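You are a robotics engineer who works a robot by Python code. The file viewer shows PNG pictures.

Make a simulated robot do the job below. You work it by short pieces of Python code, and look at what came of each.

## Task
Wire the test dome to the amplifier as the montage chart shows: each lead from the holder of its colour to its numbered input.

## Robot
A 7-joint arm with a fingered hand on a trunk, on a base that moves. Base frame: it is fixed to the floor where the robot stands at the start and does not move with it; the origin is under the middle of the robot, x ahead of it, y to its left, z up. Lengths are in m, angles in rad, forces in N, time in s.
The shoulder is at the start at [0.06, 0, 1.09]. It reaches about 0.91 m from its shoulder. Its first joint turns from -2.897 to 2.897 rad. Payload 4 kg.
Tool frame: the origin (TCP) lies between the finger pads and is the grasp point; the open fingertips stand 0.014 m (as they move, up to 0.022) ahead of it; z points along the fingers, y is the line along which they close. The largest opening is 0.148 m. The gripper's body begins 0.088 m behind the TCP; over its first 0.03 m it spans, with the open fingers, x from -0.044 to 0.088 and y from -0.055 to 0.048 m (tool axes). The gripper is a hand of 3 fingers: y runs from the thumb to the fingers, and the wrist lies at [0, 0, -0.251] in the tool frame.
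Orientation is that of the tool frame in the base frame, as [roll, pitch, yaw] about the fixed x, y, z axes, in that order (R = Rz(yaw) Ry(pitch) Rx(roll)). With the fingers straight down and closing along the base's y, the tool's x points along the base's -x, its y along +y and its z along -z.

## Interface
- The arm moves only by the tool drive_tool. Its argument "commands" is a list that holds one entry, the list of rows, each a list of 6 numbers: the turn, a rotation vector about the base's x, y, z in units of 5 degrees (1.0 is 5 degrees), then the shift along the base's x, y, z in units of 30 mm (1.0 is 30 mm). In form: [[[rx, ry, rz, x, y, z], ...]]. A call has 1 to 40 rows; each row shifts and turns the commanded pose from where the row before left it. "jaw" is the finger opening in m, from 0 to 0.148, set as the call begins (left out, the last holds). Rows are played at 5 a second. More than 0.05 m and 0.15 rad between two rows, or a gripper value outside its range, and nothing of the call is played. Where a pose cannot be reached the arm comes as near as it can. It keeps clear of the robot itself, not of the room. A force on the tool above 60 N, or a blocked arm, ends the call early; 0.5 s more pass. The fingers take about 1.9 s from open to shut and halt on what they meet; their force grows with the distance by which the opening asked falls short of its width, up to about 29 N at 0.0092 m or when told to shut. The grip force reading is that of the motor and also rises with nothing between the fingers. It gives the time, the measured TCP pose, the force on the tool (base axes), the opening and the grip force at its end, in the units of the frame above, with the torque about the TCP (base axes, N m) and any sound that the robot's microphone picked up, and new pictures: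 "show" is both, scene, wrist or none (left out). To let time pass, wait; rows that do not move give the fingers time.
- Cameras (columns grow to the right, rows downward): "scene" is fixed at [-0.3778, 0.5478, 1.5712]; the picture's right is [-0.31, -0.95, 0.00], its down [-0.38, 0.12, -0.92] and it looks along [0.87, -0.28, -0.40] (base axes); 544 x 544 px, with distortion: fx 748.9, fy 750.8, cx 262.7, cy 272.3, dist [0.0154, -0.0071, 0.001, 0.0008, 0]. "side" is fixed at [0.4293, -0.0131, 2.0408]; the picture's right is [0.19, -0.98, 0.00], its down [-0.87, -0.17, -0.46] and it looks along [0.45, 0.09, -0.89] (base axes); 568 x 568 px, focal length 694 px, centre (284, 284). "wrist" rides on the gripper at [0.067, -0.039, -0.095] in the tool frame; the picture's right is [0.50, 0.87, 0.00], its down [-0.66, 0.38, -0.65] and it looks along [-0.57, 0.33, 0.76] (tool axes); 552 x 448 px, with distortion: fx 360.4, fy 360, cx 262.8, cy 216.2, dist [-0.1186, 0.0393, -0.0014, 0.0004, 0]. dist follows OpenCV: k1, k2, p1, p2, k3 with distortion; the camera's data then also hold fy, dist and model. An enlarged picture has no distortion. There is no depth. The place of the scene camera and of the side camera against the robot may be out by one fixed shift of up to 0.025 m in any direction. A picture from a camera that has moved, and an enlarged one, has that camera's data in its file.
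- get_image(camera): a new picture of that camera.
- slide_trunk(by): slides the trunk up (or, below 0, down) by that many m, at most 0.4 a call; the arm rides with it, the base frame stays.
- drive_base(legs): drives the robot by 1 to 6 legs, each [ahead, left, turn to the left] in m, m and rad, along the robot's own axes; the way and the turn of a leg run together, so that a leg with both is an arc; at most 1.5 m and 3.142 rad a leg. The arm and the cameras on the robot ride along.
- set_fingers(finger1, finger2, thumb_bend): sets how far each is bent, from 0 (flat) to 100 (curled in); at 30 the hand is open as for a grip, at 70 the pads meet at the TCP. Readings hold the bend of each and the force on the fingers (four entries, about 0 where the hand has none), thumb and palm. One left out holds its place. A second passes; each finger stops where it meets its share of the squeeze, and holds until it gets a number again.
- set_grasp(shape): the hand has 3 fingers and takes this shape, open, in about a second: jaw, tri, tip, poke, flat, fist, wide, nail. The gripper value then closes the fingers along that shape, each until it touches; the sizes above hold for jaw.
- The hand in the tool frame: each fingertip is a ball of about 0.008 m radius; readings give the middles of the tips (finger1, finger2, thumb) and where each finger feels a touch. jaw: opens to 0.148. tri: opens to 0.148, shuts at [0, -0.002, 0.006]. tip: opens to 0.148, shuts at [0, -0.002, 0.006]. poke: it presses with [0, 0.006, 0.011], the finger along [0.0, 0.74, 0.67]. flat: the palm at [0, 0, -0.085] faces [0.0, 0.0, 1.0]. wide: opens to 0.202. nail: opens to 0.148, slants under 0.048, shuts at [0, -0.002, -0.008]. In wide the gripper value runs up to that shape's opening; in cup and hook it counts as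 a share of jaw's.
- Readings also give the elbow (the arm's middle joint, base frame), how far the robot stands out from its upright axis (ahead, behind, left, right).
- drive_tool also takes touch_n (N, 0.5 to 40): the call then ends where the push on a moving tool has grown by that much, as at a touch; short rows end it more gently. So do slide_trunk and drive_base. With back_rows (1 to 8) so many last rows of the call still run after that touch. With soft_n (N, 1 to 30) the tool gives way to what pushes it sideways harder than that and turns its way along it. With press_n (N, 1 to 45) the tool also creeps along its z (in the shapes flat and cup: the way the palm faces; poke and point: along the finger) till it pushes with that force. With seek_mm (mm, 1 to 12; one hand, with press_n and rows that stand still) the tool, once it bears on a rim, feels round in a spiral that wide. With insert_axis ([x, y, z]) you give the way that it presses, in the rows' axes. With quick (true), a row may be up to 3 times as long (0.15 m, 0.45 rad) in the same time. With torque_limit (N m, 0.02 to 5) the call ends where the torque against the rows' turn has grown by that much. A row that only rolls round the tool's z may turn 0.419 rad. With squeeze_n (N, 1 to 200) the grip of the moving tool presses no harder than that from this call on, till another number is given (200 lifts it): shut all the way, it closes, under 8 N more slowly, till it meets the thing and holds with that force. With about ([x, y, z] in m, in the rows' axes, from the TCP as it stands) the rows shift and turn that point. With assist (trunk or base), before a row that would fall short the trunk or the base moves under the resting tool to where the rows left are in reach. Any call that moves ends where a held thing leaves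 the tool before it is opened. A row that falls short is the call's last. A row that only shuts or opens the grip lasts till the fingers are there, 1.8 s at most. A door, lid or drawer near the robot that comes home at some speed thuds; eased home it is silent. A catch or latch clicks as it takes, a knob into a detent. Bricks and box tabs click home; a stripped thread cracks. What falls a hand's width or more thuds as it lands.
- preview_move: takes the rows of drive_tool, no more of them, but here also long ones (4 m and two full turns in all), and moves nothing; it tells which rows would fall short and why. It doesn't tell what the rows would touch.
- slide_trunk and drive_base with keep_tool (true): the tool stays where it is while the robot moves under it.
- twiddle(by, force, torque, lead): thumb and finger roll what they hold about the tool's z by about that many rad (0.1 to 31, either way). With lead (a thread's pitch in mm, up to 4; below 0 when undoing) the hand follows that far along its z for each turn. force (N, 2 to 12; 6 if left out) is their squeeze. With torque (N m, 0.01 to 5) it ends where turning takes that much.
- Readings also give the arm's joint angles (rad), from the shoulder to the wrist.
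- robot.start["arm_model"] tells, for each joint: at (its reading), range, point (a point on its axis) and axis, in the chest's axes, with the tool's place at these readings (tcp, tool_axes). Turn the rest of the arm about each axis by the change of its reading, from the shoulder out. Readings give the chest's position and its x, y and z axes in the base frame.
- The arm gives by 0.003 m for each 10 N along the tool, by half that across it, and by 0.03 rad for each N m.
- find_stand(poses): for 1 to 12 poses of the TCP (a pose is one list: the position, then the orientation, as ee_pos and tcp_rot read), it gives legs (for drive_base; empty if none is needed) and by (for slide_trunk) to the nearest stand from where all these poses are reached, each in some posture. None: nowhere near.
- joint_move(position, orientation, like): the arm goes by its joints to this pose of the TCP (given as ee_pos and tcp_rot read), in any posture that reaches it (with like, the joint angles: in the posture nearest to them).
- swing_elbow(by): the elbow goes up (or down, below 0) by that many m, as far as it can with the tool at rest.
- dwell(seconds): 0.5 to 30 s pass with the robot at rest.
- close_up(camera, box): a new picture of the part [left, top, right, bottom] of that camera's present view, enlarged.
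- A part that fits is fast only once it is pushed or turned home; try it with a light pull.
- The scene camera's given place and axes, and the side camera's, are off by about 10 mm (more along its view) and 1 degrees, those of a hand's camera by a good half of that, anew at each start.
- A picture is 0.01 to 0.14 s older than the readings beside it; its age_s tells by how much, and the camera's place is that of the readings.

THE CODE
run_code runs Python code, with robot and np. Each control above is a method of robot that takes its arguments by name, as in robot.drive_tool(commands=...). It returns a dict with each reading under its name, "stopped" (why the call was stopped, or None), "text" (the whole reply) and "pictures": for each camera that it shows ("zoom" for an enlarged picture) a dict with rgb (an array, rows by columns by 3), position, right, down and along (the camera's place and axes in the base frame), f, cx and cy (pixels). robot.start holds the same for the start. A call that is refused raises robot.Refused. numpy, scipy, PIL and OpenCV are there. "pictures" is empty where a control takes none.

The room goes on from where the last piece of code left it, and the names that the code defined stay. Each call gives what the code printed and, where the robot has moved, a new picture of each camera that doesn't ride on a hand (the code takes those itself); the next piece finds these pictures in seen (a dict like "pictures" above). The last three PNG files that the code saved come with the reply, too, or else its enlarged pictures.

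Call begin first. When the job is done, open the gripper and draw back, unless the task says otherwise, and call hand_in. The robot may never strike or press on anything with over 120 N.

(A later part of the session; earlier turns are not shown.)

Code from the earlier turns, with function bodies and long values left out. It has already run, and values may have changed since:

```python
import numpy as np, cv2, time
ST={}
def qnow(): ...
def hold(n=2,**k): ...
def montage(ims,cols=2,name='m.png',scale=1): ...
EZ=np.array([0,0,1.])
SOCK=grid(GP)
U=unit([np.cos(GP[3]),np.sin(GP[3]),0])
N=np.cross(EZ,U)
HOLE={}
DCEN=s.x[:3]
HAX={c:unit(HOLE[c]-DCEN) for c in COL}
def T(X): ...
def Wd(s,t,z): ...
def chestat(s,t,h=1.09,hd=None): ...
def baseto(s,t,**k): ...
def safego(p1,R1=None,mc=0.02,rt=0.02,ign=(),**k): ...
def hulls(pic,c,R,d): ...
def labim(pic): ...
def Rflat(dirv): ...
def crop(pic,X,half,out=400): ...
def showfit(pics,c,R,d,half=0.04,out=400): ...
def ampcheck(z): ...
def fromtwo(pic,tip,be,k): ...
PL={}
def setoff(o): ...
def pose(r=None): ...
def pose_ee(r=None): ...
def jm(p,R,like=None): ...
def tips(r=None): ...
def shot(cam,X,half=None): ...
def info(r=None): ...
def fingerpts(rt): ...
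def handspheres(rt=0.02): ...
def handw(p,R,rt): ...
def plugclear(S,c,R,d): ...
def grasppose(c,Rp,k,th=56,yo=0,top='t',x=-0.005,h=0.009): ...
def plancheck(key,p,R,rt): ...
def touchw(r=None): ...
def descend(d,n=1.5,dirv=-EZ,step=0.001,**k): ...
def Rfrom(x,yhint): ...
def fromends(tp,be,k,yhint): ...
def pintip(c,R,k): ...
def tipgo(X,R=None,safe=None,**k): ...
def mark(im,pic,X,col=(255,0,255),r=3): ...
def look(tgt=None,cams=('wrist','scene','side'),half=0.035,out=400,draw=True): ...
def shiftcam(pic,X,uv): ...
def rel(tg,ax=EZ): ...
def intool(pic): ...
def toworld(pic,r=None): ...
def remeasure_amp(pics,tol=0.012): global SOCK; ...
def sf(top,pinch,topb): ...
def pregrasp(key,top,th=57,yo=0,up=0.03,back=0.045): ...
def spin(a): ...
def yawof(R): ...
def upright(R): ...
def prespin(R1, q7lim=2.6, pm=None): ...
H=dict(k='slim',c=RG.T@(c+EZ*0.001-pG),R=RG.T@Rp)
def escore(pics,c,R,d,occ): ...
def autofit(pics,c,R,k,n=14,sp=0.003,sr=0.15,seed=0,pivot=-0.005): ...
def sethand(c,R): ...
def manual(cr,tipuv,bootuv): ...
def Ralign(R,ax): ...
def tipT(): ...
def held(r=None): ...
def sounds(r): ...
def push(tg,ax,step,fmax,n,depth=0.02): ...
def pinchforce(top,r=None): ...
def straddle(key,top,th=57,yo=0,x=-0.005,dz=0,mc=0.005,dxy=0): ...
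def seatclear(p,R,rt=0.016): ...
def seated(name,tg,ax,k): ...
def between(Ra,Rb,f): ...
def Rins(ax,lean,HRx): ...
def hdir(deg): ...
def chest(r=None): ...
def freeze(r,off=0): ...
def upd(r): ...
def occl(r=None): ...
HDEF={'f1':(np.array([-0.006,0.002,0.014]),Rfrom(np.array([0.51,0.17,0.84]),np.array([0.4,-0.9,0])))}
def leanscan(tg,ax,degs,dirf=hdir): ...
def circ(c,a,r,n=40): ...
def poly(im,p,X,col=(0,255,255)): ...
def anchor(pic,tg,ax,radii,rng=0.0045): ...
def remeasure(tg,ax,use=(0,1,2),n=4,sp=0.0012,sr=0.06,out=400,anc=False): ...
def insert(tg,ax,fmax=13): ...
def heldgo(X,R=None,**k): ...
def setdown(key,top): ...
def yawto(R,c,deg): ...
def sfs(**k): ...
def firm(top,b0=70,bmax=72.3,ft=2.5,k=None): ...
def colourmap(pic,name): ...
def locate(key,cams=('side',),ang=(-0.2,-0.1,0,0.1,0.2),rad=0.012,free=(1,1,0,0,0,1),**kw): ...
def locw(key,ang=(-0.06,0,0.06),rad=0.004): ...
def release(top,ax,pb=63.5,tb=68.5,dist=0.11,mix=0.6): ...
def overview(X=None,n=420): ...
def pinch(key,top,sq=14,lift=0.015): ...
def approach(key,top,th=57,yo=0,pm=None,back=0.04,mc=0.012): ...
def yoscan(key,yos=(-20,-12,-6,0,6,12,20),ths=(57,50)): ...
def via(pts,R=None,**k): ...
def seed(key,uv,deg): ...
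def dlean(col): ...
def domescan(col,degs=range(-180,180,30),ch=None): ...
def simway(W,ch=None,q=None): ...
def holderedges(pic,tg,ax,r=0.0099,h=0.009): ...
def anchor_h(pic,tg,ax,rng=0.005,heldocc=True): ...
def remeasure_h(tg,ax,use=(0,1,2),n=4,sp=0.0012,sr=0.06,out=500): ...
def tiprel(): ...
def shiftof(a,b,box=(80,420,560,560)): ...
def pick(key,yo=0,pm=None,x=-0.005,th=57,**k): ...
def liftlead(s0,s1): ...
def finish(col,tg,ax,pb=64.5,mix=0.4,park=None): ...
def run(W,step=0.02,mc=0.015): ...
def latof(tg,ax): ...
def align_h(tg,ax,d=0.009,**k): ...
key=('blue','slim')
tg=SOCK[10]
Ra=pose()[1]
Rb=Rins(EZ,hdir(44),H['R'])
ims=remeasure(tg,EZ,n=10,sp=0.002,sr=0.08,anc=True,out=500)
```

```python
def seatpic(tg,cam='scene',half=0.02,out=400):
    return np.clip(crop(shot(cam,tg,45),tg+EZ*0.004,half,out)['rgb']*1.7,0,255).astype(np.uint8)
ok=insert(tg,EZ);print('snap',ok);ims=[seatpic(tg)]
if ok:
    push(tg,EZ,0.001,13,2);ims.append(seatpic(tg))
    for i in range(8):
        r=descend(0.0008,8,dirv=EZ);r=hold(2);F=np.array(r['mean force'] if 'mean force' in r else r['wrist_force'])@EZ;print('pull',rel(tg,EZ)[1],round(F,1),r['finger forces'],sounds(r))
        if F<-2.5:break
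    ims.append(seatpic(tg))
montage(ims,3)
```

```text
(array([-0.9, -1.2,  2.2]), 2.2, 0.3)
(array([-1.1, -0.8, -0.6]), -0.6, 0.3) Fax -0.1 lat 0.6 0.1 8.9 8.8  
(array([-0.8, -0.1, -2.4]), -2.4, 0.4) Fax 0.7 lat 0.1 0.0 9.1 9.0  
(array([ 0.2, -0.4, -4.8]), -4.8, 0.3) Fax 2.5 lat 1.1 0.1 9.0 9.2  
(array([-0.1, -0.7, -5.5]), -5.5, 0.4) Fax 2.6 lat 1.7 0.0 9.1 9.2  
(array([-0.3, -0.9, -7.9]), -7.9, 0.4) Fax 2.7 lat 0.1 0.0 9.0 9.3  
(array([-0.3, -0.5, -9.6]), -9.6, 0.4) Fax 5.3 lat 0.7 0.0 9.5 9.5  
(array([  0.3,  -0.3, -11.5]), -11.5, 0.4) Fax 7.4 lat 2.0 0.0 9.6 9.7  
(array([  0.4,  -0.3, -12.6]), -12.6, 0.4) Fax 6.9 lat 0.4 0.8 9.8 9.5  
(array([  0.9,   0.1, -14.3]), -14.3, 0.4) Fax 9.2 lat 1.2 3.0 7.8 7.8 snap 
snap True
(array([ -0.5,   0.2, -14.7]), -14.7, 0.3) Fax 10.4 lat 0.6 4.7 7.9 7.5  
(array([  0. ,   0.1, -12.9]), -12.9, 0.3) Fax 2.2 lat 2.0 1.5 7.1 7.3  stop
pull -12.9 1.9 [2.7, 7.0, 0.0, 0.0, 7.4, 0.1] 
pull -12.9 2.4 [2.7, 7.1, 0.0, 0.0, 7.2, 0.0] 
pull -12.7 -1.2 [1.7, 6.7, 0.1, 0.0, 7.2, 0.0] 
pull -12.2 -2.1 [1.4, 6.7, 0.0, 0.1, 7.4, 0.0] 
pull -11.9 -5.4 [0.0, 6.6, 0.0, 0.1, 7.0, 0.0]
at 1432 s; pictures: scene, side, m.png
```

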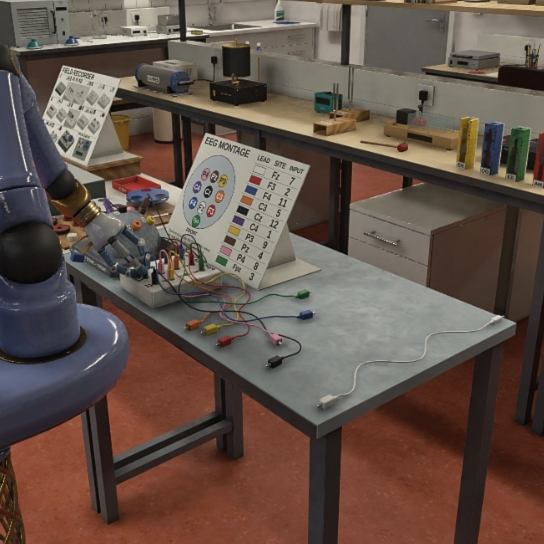

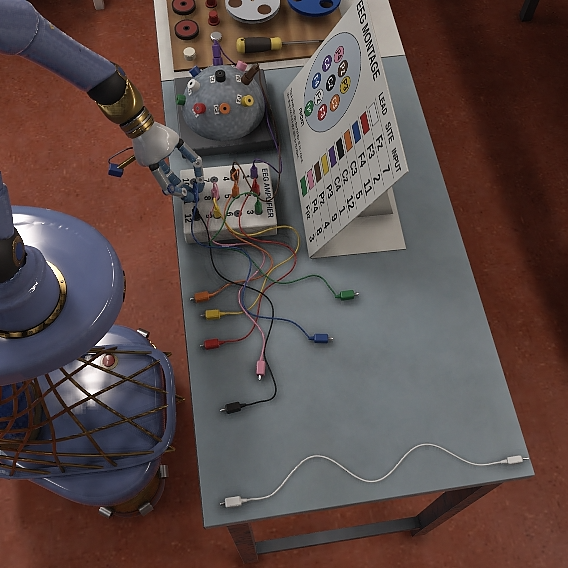

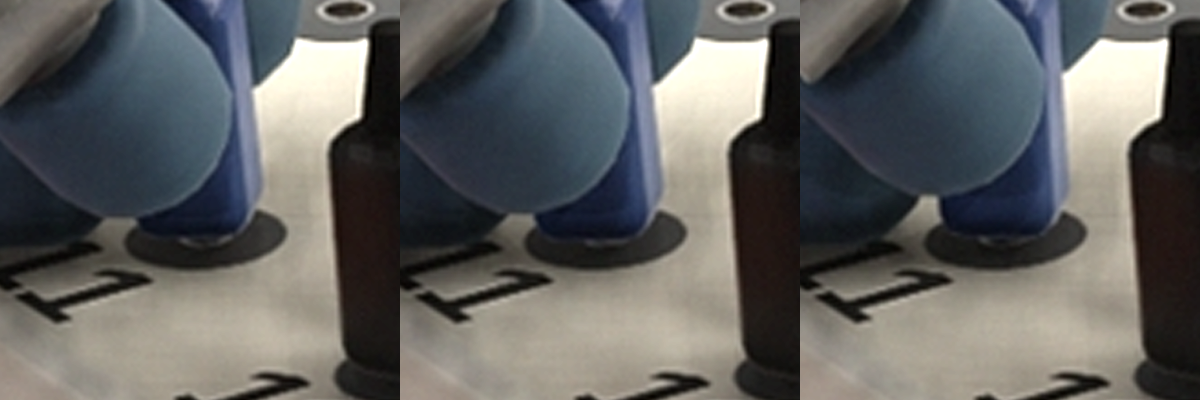

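```python
push(tg,EZ,0.001,4,1);r=hold(2);info()
ok=release('f1',EZ,pb=64.5,mix=0.4);print(ok)
if ok:
    seated('blue',tg,EZ,'slim');del PL[key]
    safego(pose()[0]+EZ*0.07);safego(Wd(-0.12,0.08,1.16),upright(pose()[1]));hold(1)
    key=('blue','thick');seed(key,(321,338),-97);ims=locate(key,ang=(-0.3,-0.15,0,0.15,0.3))
    H['c'],H['R']=HDEF['thick'];domescan('blue',ch=chestat(0.1,0.44,1.092))
    montage(ims+overview(n=400),3)
```

```text
(array([ -1.1,  -0.8, -11.6]), -11.6, 0.3) Fax -4.1 lat 1.4 0.4 7.2 6.9  
T [0.0048 0.07   0.9153] F [ 0.1821 -0.6518 -3.59  ] ff [0.4, 7.2, 0.0, 0.0, 6.9, 0.0] gw 0.0045 gf 7.2 q [-1.43  0.51 -0.45  2.2  -0.74  0.77  0.37] []
opened [ 0.0006  0.3162 -0.2   ] [0.1, 0.0, 0.0, 0.0, 0.0, 0.0]
up None [ 0.2831 -0.7279  0.1   ] 
up None [-0.5039  1.013  -0.1   ] 
True
('blue', 'thick') at [-0.3055 -0.1426  0.8586] moved [-0.9  0.3  0. ] dir -99 edge 0.65 col 0.8
-180 handdir [0.69 0.71 0.12] holders 0.037 seat 0.038 {'domebase': 0.021, 'next': 0.027} 2 [-1.1  0.9  0.1  2.  -1.2  1.7  0.9]
-150 handdir [0.45 0.87 0.18] holders 0.035 seat 0.043 {'domebase': 0.031} 4 [-1.1  0.7  0.2  2.3 -1.4  1.6  0.6]
-120 handdir [0.21 0.92 0.33] holders 0.030 seat 0.049 {} 0 
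-90 handdir [0.02 0.84 0.55] holders 0.025 seat 0.044 {} 0 
-60 handdir [-0.05  0.65  0.76] holders 0.014 seat 0.038 {} 0 
-30 handdir [0.   0.41 0.91] holders 0.016 seat 0.033 {} 5 [ 1.1 -0.4  1.6  2.4  0.4  0.4  2.5]
0 handdir [0.17 0.18 0.97] holders 0.028 seat 0.034 {} 5 [-1.4  0.3 -0.8  2.1 -0.1  0.8  2.5]
30 handdir [0.41 0.02 0.91] holders 0.023 seat 0.021 {} 4 [-1.4  0.6 -0.8  1.8  0.   1.1  2. ]
60 handdir [ 0.65 -0.03  0.76] holders 0.013 seat -0.000 {} 4 [-1.   0.6 -0.2  1.6 -0.4  1.4  2. ]
90 handdir [0.84 0.05 0.55] holders 0.017 seat 0.010 {'next': 0.011} 3 [-0.9  0.8 -0.   1.6 -0.6  1.6  1.7]
120 handdir [0.91 0.24 0.33] holders 0.029 seat 0.030 {'next': -0.022} 3 [-1.   0.9  0.   1.6 -0.8  1.7  1.4]
150 handdir [0.86 0.48 0.18] holders 0.035 seat 0.035 {'domebase': 0.033, 'next': 0.012} 2 [-1.   0.9  0.1  1.8 -1.   1.7  1.1]
at 1445 s; pictures: scene, side, m.png
```

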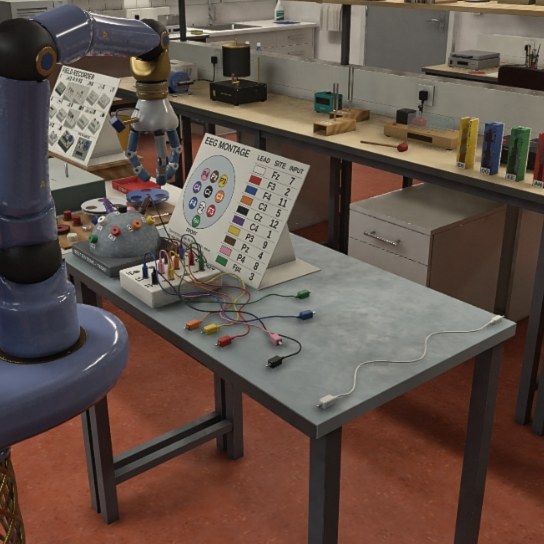

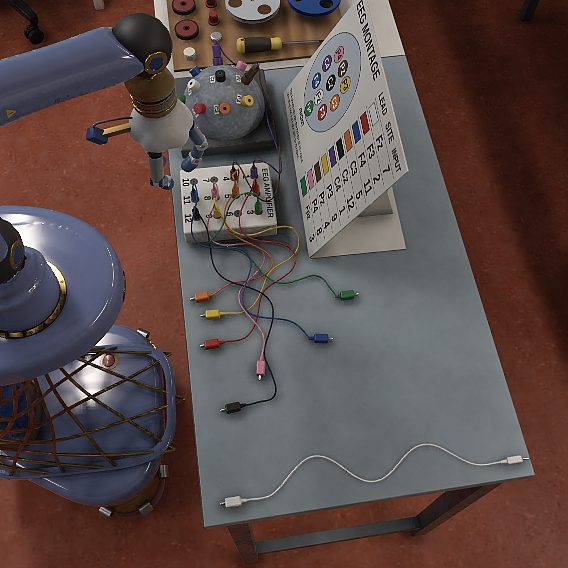

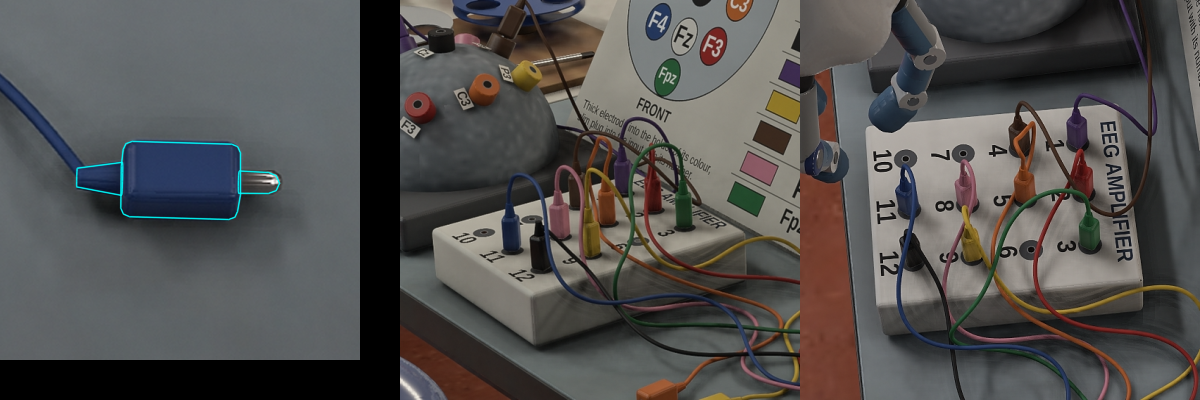

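```python
ok=pick(key,0,pm=Wd(-0.27,-0.04,1.10),x=-0.004)
```

```text
check ({}, {'table': 0.0014})
T [-0.2986 -0.0959  0.9001] F [-0.1129  0.4493 -0.07  ] ff [0.0, 0.0, 0.0, 0.0, 0.0, 0.0] gw 0.0259 gf 0.0 q [-0.8   1.16 -1.16  2.48  2.74  1.2  -0.98] []
('blue', 'thick') at [-0.3064 -0.1425  0.8566] moved [-0.8  0.2  0. ] dir -98 edge 0.7 col 0.69
straddle tips z [0.8571 0.857 ] touch [None, None, array([-0.2915, -0.1441,  0.8481])] [0.0, 0.0, 0.1, 0.0, 1.1, 0.0]
straddled True
narrow ([3.6, 3.5], 0.1)
shut ([8.4, 8.5], 3.2) [[0.0039, 0.0028, 0.0009], [-0.0125, 0.0083, 0.0049], [-0.0005, -0.0146, 0.0047]]
frozen ([8.8, 8.9], 0.0) [None, array([-0.3151, -0.1381,  0.8598]), array([-0.2993, -0.1391,  0.8578])]
lifted ([8.8, 8.8], 0.0) [[0.012, 0.0073, 0.0032], [-0.0109, 0.0095, 0.0051], [-0.0004, -0.0151, 0.005]] 
held True
T [-0.3067 -0.1375  0.8815] F [-0.0134 -0.3541 -0.11  ] ff [0.0, 8.8, 0.0, 0.0, 8.8, 0.1] gw 0.0099 gf 9.1 q [-0.72  1.22 -1.12  2.33  2.74  1.16 -0.95] []
at 1471 s; pictures: scene, side, m.png
```

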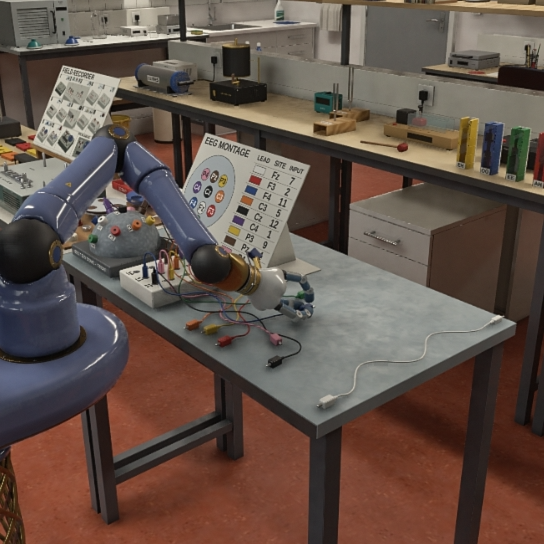

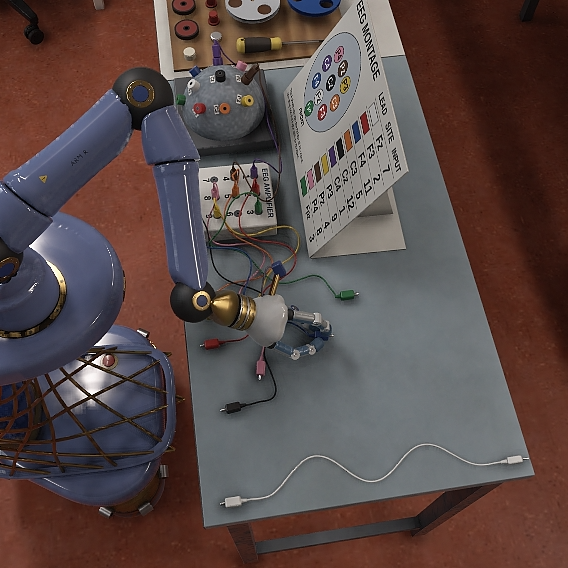

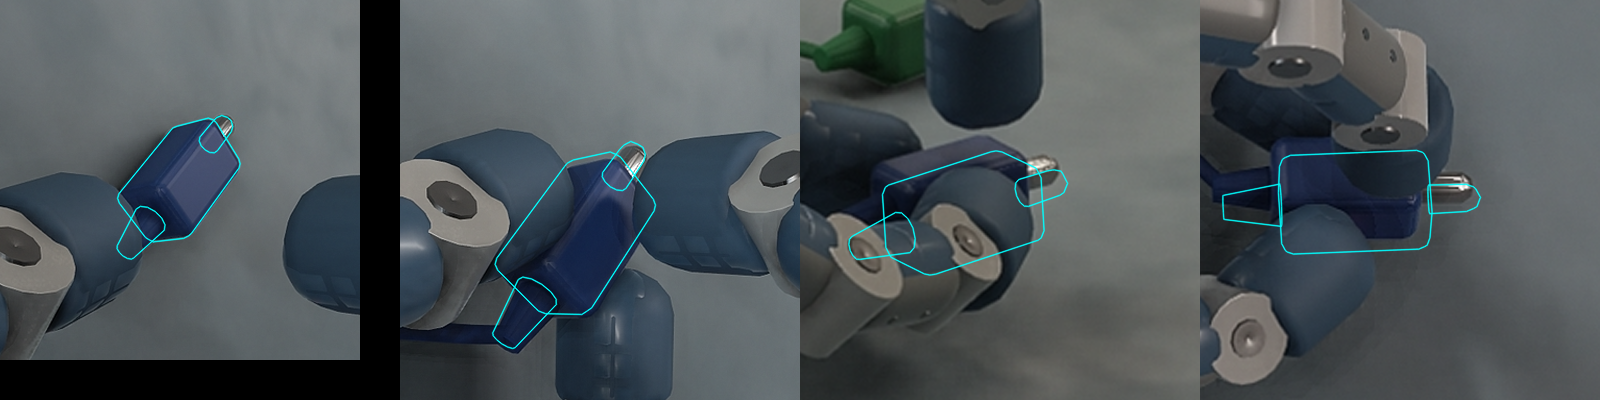

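```python
col='blue';tg=HOLE[col];ax=HAX[col];Ra=pose()[1];Rb=Rins(ax,dlean(col)(12),H['R']);Rm=Rins(EZ,hdir(-80),H['R'])
print(T(np.array(ST['r']['elbow'])))
safego(pose()[0]+EZ*0.06,mc=0.003,step=0.015)
run([(Wd(-0.29,-0.13,1.02),Ra),(Wd(-0.27,-0.11,1.06),between(Ra,Rm,0.3)),(Wd(-0.23,-0.08,1.09),between(Ra,Rm,0.6))]);info()
r=upd(robot.swing_elbow(by=0.3));info()
Ra=pose()[1]
run([(Wd(-0.16,0.0,1.19),between(Ra,Rb,0.4))]);info()
W=[(Wd(0.2,0.12,1.2),between(Ra,Rb,0.7)),(Wd(0.27,0.14,1.08),Rb),(tg+ax*0.05-Rb@tipT(),Rb)]
```

```text
[-0.0101  0.115   1.1945]
T [-0.2285 -0.0804  1.0885] F [-0.0948  0.0318  0.3   ] ff [0.1, 8.6, 0.0, 0.0, 8.7, 0.0] gw 0.0099 gf 8.5 q [-0.91  0.86 -1.6   1.6   0.83  1.5   0.3 ] []
T [-0.229  -0.0807  1.0879] F [-0.1903 -0.2526 -0.8   ] ff [0.0, 8.8, 0.0, 0.0, 8.8, 0.0] gw 0.0099 gf 8.8 q [-0.52  0.36 -0.71  1.6   0.18  1.22  0.8 ] []
T [-0.1613  0.0012  1.1903] F [ 0.5058 -0.0643 -1.    ] ff [0.0, 8.8, 0.0, 0.1, 8.8, 0.0] gw 0.01 gf 8.2 q [-0.87  0.   -0.67  1.66 -0.15  1.42  1.5 ] []
at 1481 s; pictures: scene, side
```

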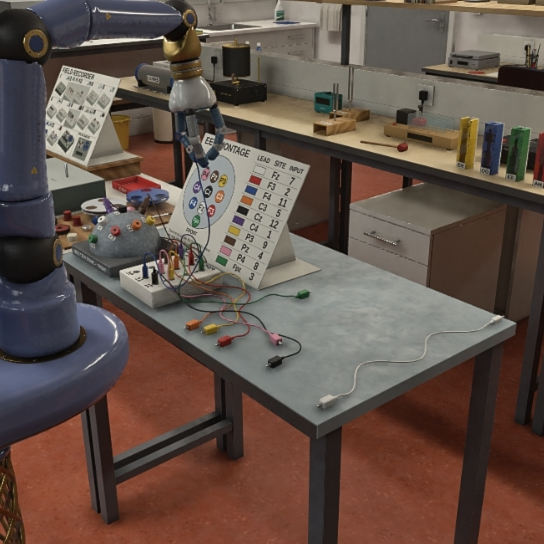

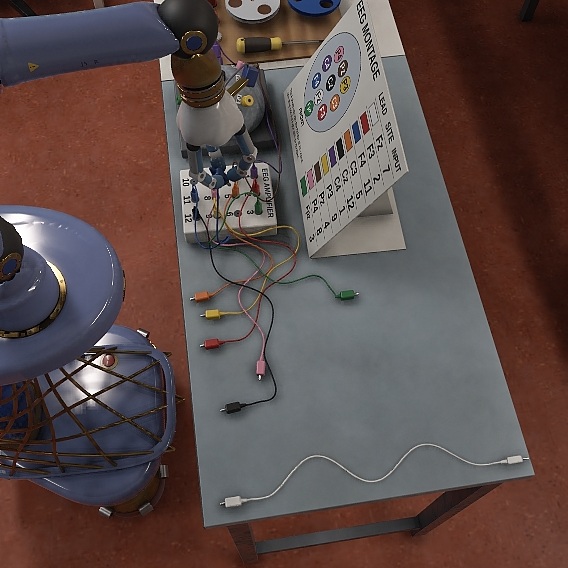

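```python
run([(Wd(-0.16,0.06,1.28),pose()[1])]);info()
r=baseto(0.15,0.50);hold(1);print(T(chest()[0]));info()
Ra=pose()[1]
W=[(Wd(0.22,0.14,1.18),between(Ra,Rb,0.6)),(Wd(0.28,0.15,1.06),Rb),(tg+ax*0.05-Rb@tipT(),Rb)]
simway(W);run(W,step=0.015);hold(2);info()
ims=remeasure(tg,ax,n=10,sp=0.003,sr=0.12);print(tiprel())
montage(ims+overview(DCEN+EZ*0.06-U*0.07+N*0.04,n=400),3)
```

```text
T [-0.1587  0.0598  1.2793] F [0.0013 0.6325 0.1   ] ff [0.0, 8.8, 0.1, 0.0, 8.8, 0.0] gw 0.01 gf 8.9 q [-0.9  -0.15 -0.55  1.51 -0.24  1.72  1.6 ] []
[0.1495 0.4994 1.0948]
T [0.1809 0.1191 1.2816] F [ 0.2712 -0.3864  0.09  ] ff [0.0, 8.8, 0.0, 0.0, 8.8, 0.0] gw 0.01 gf 8.8 q [-0.9  -0.15 -0.55  1.51 -0.24  1.72  1.59] []
[0.22 0.14 1.18] e 0.000 [-0.92 -0.2  -0.39  1.89 -0.31  1.46  2.1 ] {}
[0.28 0.15 1.06] e 0.000 [-0.97 -0.01 -0.3   2.11 -0.31  1.14  2.51] {}
[0.32 0.08 1.01] e 0.000 [-0.91  0.28 -0.32  1.92 -0.22  1.03  2.42] {}
T [0.3175 0.0791 1.011 ] F [ 0.5035  0.3373 -0.49  ] ff [0.0, 8.8, 0.0, 0.0, 8.7, 0.0] gw 0.01 gf 8.8 q [-0.91  0.28 -0.32  1.92 -0.23  1.02  2.42] []
hand c [-0.0033 -0.002   0.0118] x [0.4722 0.2479 0.8459] alpha 32.2
fit (0.64, 0.93) rel (array([22.5, 25.9, 31.7]), 46.7, 2.1)
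[[  2.2  -5.3  19. ]
 [ -7.2 -13.4   0.4]
 [ -7.7  12.5   3.4]]
at 1494 s; pictures: scene, side, m.png
```

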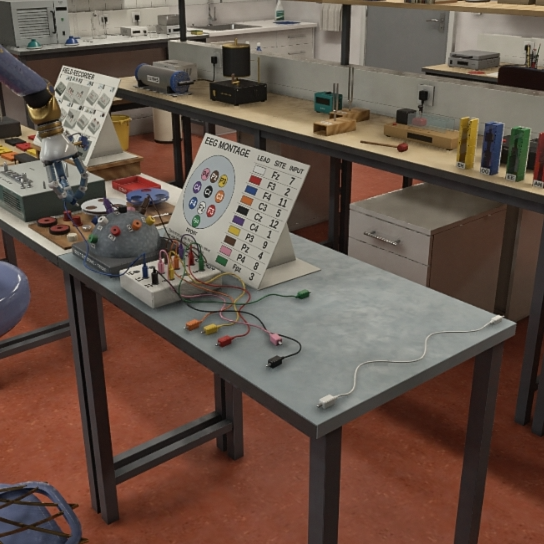

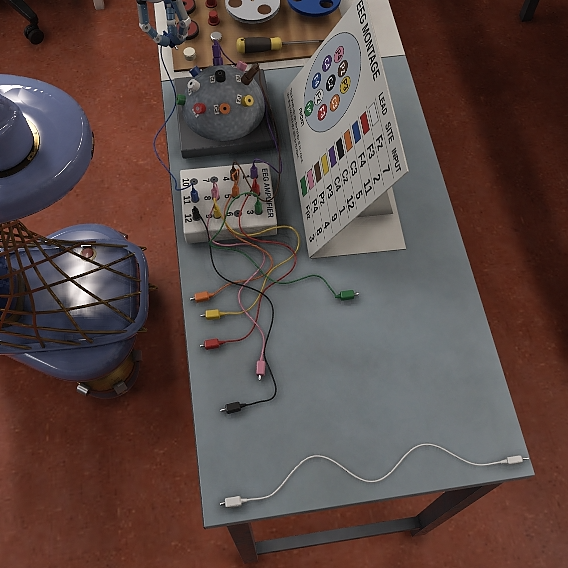

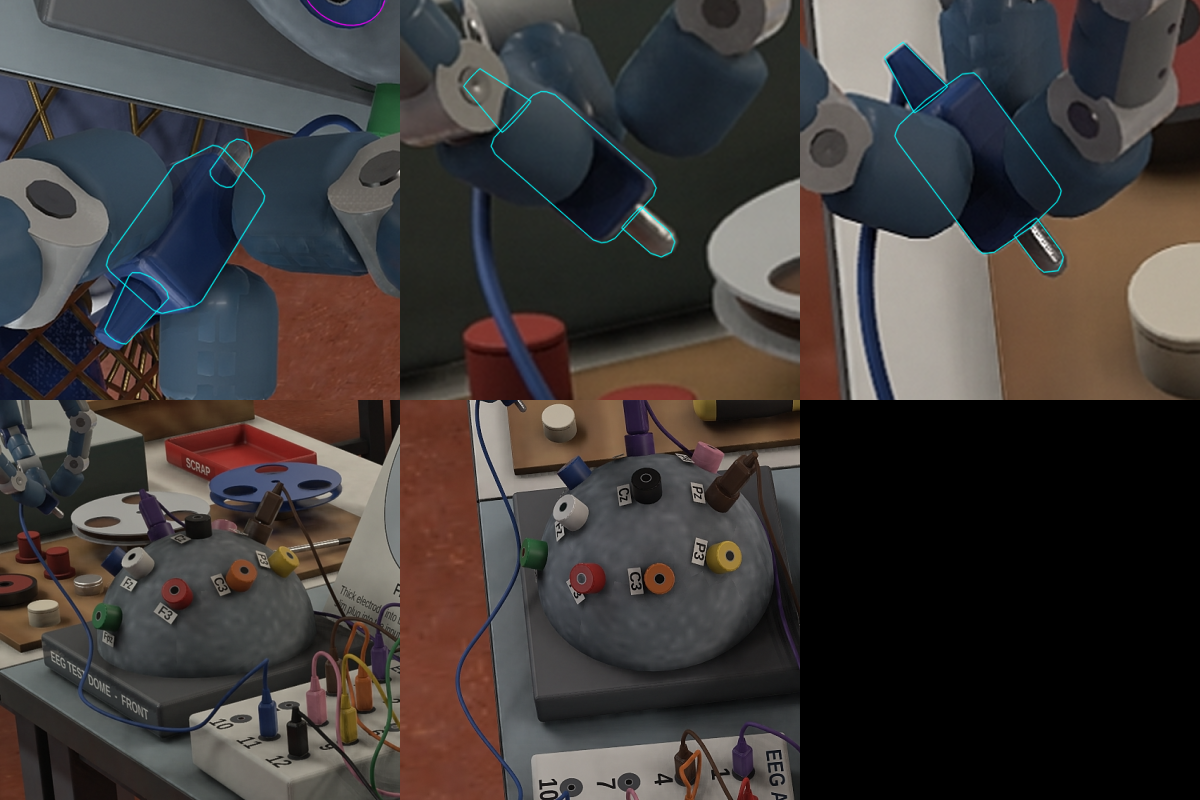

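```python
ims=align_h(tg,ax);montage(ims,3);info()
```

```text
anchor [([-1.0, 1.2], 0.77, 124), ([-0.2, -0.2], 0.81, 62), ([-0.2, 0.6], 0.9, 62)]
hand c [-0.0029 -0.0026  0.0113] x [0.4691 0.2557 0.8453] alpha 32.3
use [0, 1, 2] fit (0.75, 0.95) rel (array([5.8, 4.6, 5.7]), 9.3, 0.7) lat [ 0.9 -0.4 -0.4]
T [0.3005 0.059  0.984 ] F [ 0.1579 -0.0952 -0.09  ] ff [0.0, 8.8, 0.0, 0.0, 8.9, 0.1] gw 0.01 gf 8.9 q [-0.88  0.34 -0.34  1.95 -0.25  0.91  2.4 ] []
at 1498 s; pictures: scene, side, m.png
```

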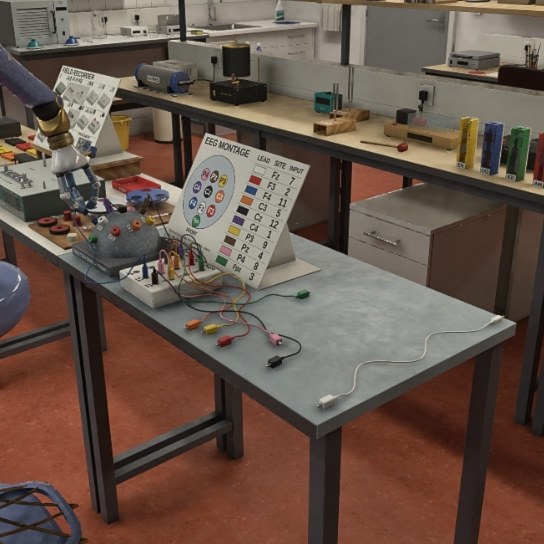

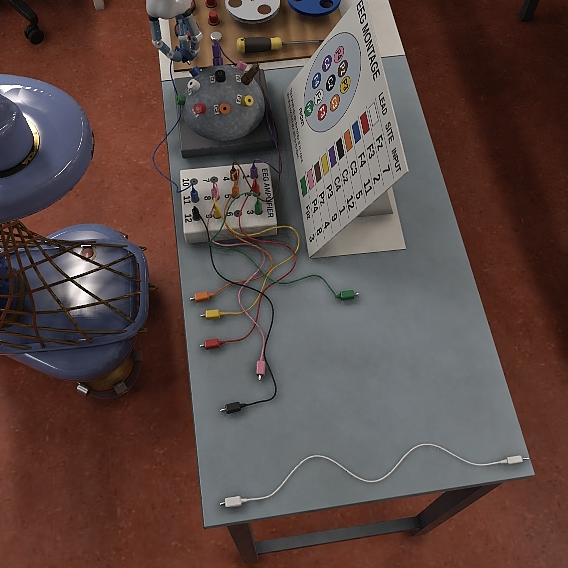

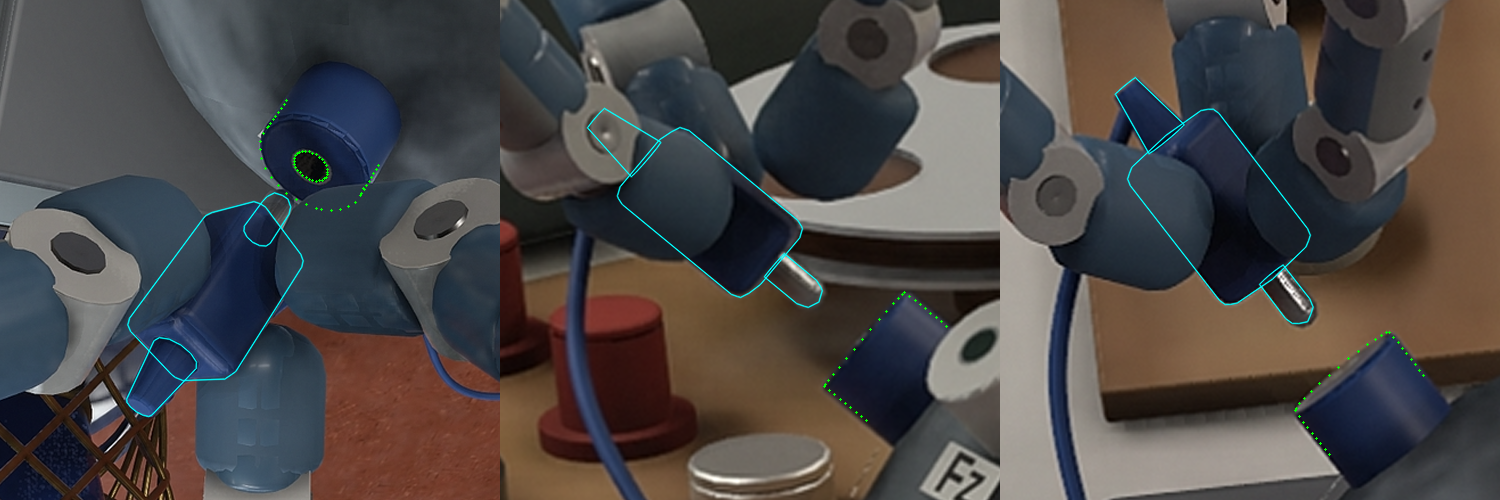

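```python
def finish(col,tg,ax,pb=64.5,mix=0.4,park=None):
    ok=insert(tg,ax);print('snap',ok)
    if ok and np.array(ST['r']['wrist_force'])@ax<8.5:
        push(tg,ax,0.0012,12,1)
    ims=look(tg,draw=False)[2];info()
    if ok:
        ok=release('f1',ax,pb=pb,mix=mix);print('released',ok)
        if ok:
            seated(col,tg,ax,H['k']);PL.pop((col,H['k']),None)
            safego(pose()[0]+EZ*0.07);safego(park if park is not None else Wd(-0.05,0.12,1.18),upright(pose()[1]));hold(1)
            ims+=overview(None if H['k']=='slim' else DCEN+EZ*0.06-U*0.03,n=400)
    return ok,ims
ok,ims=finish(col,tg,ax,pb=64,mix=0.6,park=Wd(0.3,0.08,1.2));montage(ims,3)
```

```text
(array([ 1.3,  1.6, -0.3]), 1.3, 0.1)
(array([ 0.7, -0.5,  0.8]), 0.6, 0.1) Fax -0.4 lat 0.3 0.0 8.9 8.8  
(array([ 0.1, -1.6, -0.9]), -1.4, 0.2) Fax 2.5 lat 0.4 0.0 9.6 8.9  
(array([-1.6, -2.5, -1.2]), -3.0, 0.2) Fax 3.2 lat 0.9 0.0 9.4 9.3  
(array([-2.6, -3.2, -1.9]), -4.3, 0.1) Fax 1.9 lat 0.6 0.1 9.4 9.6  stop
(array([-2.1, -3.3, -2.4]), -4.5, 0.2) Fax 4.3 lat 1.1 0.0 10.0 9.6  
(array([-2.6, -4.1, -3. ]), -5.5, 0.2) Fax 6.1 lat 0.8 0.0 10.2 9.9  
(array([-4.5, -5.7, -4.5]), -8.4, 0.2) Fax 5.4 lat 0.6 0.0 10.2 9.9  
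(array([-5.3, -6.5, -6.1]), -10.3, 0.3) Fax 6.2 lat 1.1 0.0 10.4 9.8 snap 
snap True
(array([-5. , -7.1, -6.3]), -10.6, 0.3) Fax 8.8 lat 2.0 0.1 10.7 9.4  
T [0.2894 0.0476 0.972 ] F [3.6181 6.3804 5.3   ] ff [0.1, 10.7, 0.0, 0.1, 9.4, 0.1] gw 0.0101 gf 10.8 q [-0.84  0.36 -0.34  1.96 -0.24  0.86  2.35] []
opened [ 0.0013  0.6325 -0.7   ] [0.1, 0.0, 0.0, 0.1, 0.1, 0.1]
up None [-0.224  -1.2961 -0.3   ] 
up None [ 0.885  -0.1916  0.9   ] 
released True
at 1519 s; pictures: scene, side, m.png
```

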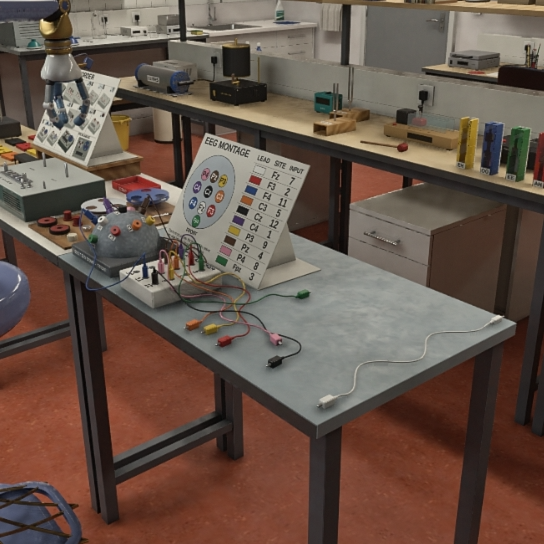

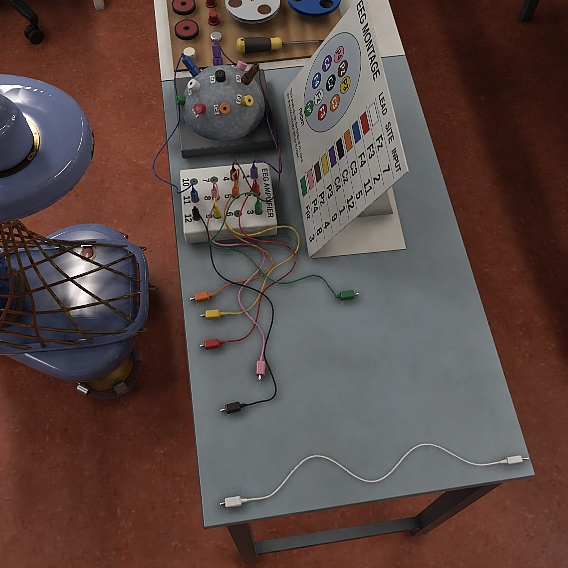

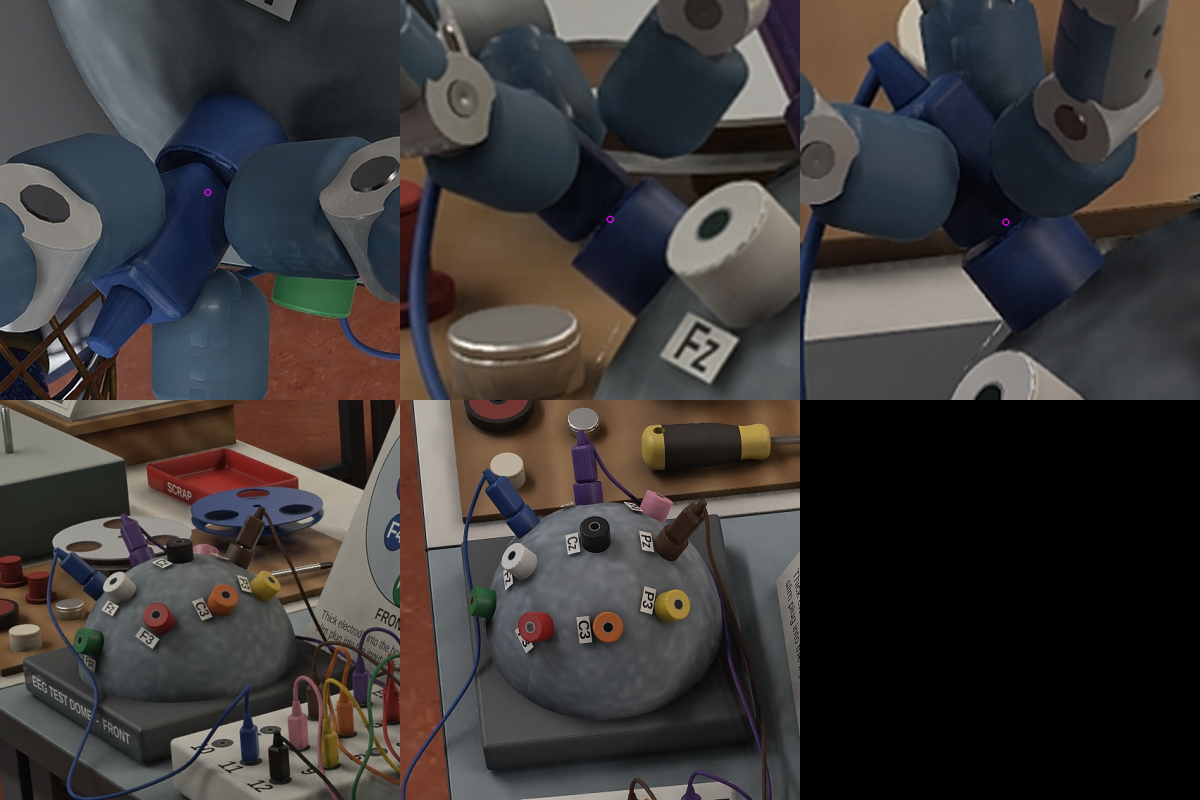

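```python
r=baseto(-0.30,0.50);r=baseto(-0.42,0.45);hold(1);print(T(chest()[0]))
key=('white','slim');locate(key)
safego(Wd(-0.48,-0.1,1.15));r=upd(robot.swing_elbow(by=0.2));info()
ok=pick(key,0,pm=Wd(-0.52,-0.2,1.06),x=-0.005)
```

```text
[-0.4197  0.4491  1.0935]
('white', 'slim') at [-0.5631 -0.4359  0.8571] moved [ 0. -0.  0.] dir -87 edge 0.68 col 0.76
T [-0.4795 -0.0992  1.1485] F [0.0636 0.1896 0.9   ] ff [0.1, 0.1, 0.0, 0.1, 0.1, 0.0] gw 0.0306 gf 0.0 q [-0.26  0.44 -0.53  1.25  0.21  1.5   1.43] []
check ({}, {'table': 0.0007})
T [-0.5667 -0.3903  0.901 ] F [-0.0666 -0.1042 -0.09  ] ff [0.0, 0.0, 0.1, 0.0, 0.1, 0.0] gw 0.0235 gf 0.1 q [ 0.55  1.18  0.59  1.16  0.55 -0.05 -0.14] []
('white', 'slim') at [-0.5642 -0.4361  0.8551] moved [-1.1 -0.3  0. ] dir -88 edge 0.68 col 0.33
straddle tips z [0.8589 0.8595] touch [] [0.0, 0.0, 0.0, 0.0, 0.1, 0.0]
straddled True
narrow ([4.2, 4.2], 0.0)
shut ([9.4, 8.9], 3.2) [[0.003, 0.0009, 0.0011], [-0.0092, 0.0077, 0.0042], [-0.0002, -0.0122, 0.0049]]
frozen ([10.0, 9.9], 0.1) [None, array([-0.5723, -0.4324,  0.8605]), array([-0.5611, -0.432 ,  0.8596])]
lifted ([9.9, 9.9], 0.0) [[0.0096, 0.0045, 0.0052], [-0.0092, 0.0077, 0.0042], [-0.0002, -0.0122, 0.0049]] 
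held True
T [-0.5653 -0.4317  0.8839] F [0.1238 0.2432 0.02  ] ff [0.0, 9.9, 0.1, 0.1, 9.9, 0.1] gw 0.0059 gf 9.6 q [ 0.36  1.3   0.36  0.84  0.62  0.1  -0.03] []
at 1550 s; pictures: scene, side, m.png
```

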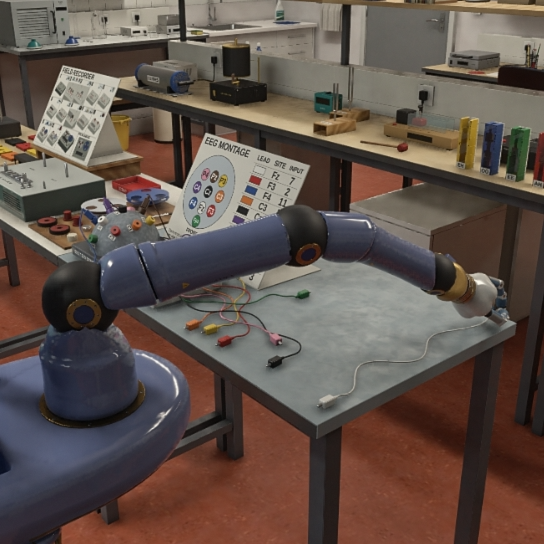

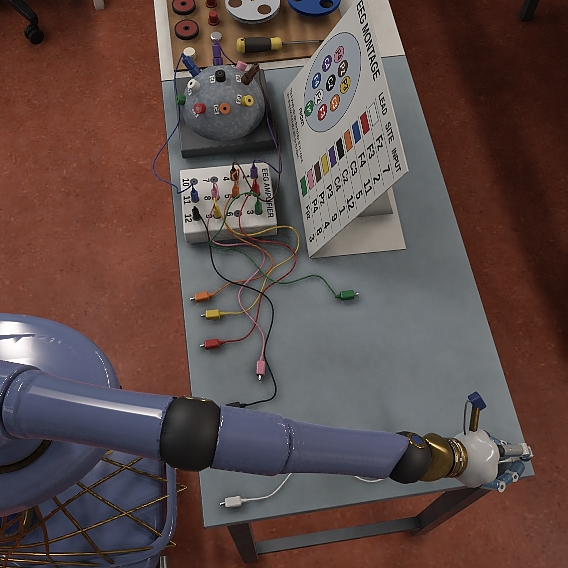

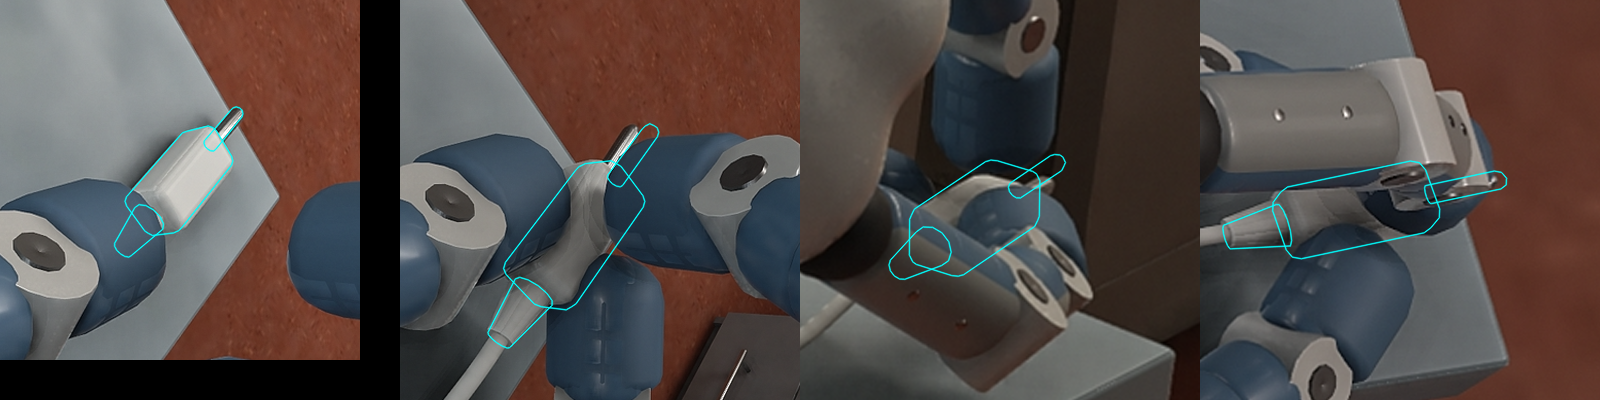

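```python
liftlead(-0.564,-0.5745)
via([(-0.32,-0.215,1.425)],step=0.01);hold(2);info()
if abs(qnow()[2])>1.0: r=upd(robot.swing_elbow(by=0.3));info()
hold(4)
via([(-0.32,-0.21,1.385)],step=0.004);via([(-0.30,-0.165,1.36),(-0.27,-0.115,1.32)],step=0.008);info()
```

```text
T [-0.556  -0.019   1.4246] F [-0.0191 -0.0569 -0.42  ] ff [0.1, 9.8, 0.0, 0.0, 9.8, 0.1] gw 0.006 gf 10.4 q [ 0.74 -0.28  0.1   1.54  0.67  1.09  0.3 ] []
T [-0.3216 -0.2156  1.423 ] F [ 0.2267 -0.4875 -0.12  ] ff [0.1, 9.9, 0.1, 0.0, 9.9, 0.0] gw 0.006 gf 9.9 q [ 0.25  0.29  0.75  0.98 -0.58  1.    1.45] []
T [-0.2726 -0.1153  1.3214] F [-1.2337 -0.2188 -0.1   ] ff [0.0, 9.9, 0.1, 0.0, 9.9, 0.0] gw 0.006 gf 9.9 q [ 0.42 -0.15  0.78  1.71 -0.36  0.61  1.61] []
at 1583 s; pictures: scene, side
```

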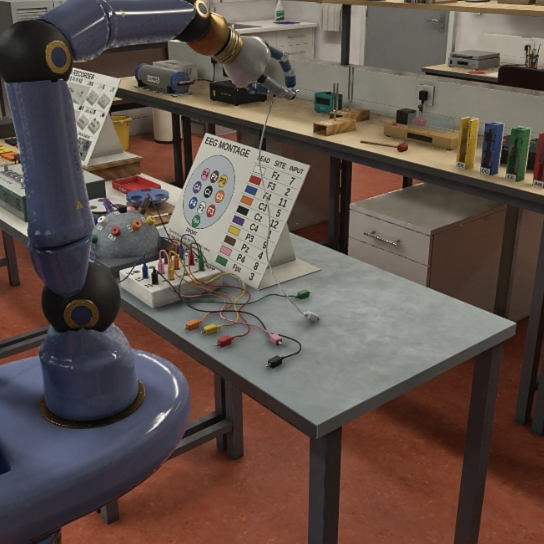

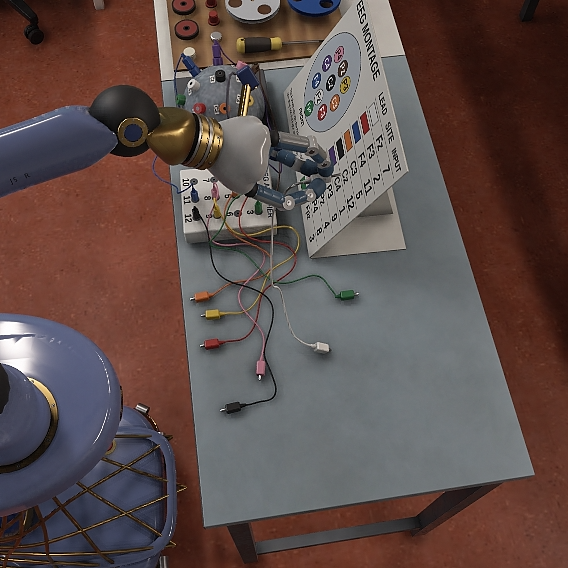

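```python
tg=SOCK[6];H['c'],H['R']=HDEF['f1']
Ra=pose()[1];Rb=Rins(EZ,hdir(42),H['R'])
run([(Wd(-0.23,-0.08,1.22),between(Ra,Rb,0.4)),(Wd(-0.17,-0.03,1.15),between(Ra,Rb,0.75))],step=0.015)
r=baseto(-0.13,0.46,keep_tool=True);hold(1);info();print(T(chest()[0]))
safego(Wd(-0.08,0.0,1.10),Rb,step=0.015)
tipgo(tg+EZ*0.10-U*0.01,Rb,safe=0.015,step=0.015);hold(2);info()
ims=remeasure(tg,EZ,n=10,sp=0.002,sr=0.08);print(tiprel());leanscan(tg,EZ,[20,30,35,40,45,50,60])
montage(ims+overview(n=400),3)
```

```text
T [-0.1637 -0.0288  1.1509] F [-0.0573 -0.1706 -0.26  ] ff [0.0, 9.9, 0.1, 0.0, 9.9, 0.0] gw 0.006 gf 10.0 q [ 0.48 -0.12  0.52  1.98 -0.28  0.83 -0.48] []
[-0.1261  0.4613  1.0942]
T [0.0359 0.031  1.0279] F [0.4208 0.1225 0.05  ] ff [0.0, 9.8, 0.0, 0.1, 9.9, 0.1] gw 0.006 gf 9.4 q [-0.07  0.35  0.87  2.04 -0.98  1.25  0.24] []
hand c [-0.004  -0.0016  0.0107] x [0.5609 0.3293 0.7596] alpha 40.6
fit (0.63, 0.98) rel (array([-10.1,   0.8,  99.2]), 99.2, 4.0)
[[  5.5   0.5  14.9]
 [ -5.8 -10.2   3.4]
 [ -5.8  10.8   3. ]]
20 seat 0.0065 ik 0.000 [-0.3   0.78  0.69  1.84 -1.05  1.41  0.64] {'amp': -0.003, 'dome': 0.029, 'domebase': 0.026}
30 seat 0.0098 ik 0.000 [-0.29  0.73  0.71  1.95 -1.14  1.34  0.59] {'amp': -0.003, 'domebase': 0.029}
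35 seat 0.0116 ik 0.000 [-0.28  0.7   0.72  2.01 -1.19  1.3   0.57] {'amp': -0.003}
40 seat 0.0133 ik 0.000 [-0.27  0.67  0.73  2.07 -1.24  1.25  0.55] {'amp': -0.003}
45 seat 0.0150 ik 0.000 [-0.25  0.65  0.74  2.12 -1.3   1.21  0.53] {'amp': -0.003}
50 seat 0.0145 ik 0.000 [-0.24  0.62  0.74  2.18 -1.35  1.16  0.51] {'amp': -0.003}
60 seat 0.0107 ik 0.000 [-0.2   0.56  0.76  2.28 -1.48  1.07  0.47] {'amp': -0.003}
at 1601 s; pictures: scene, side, m.png
```

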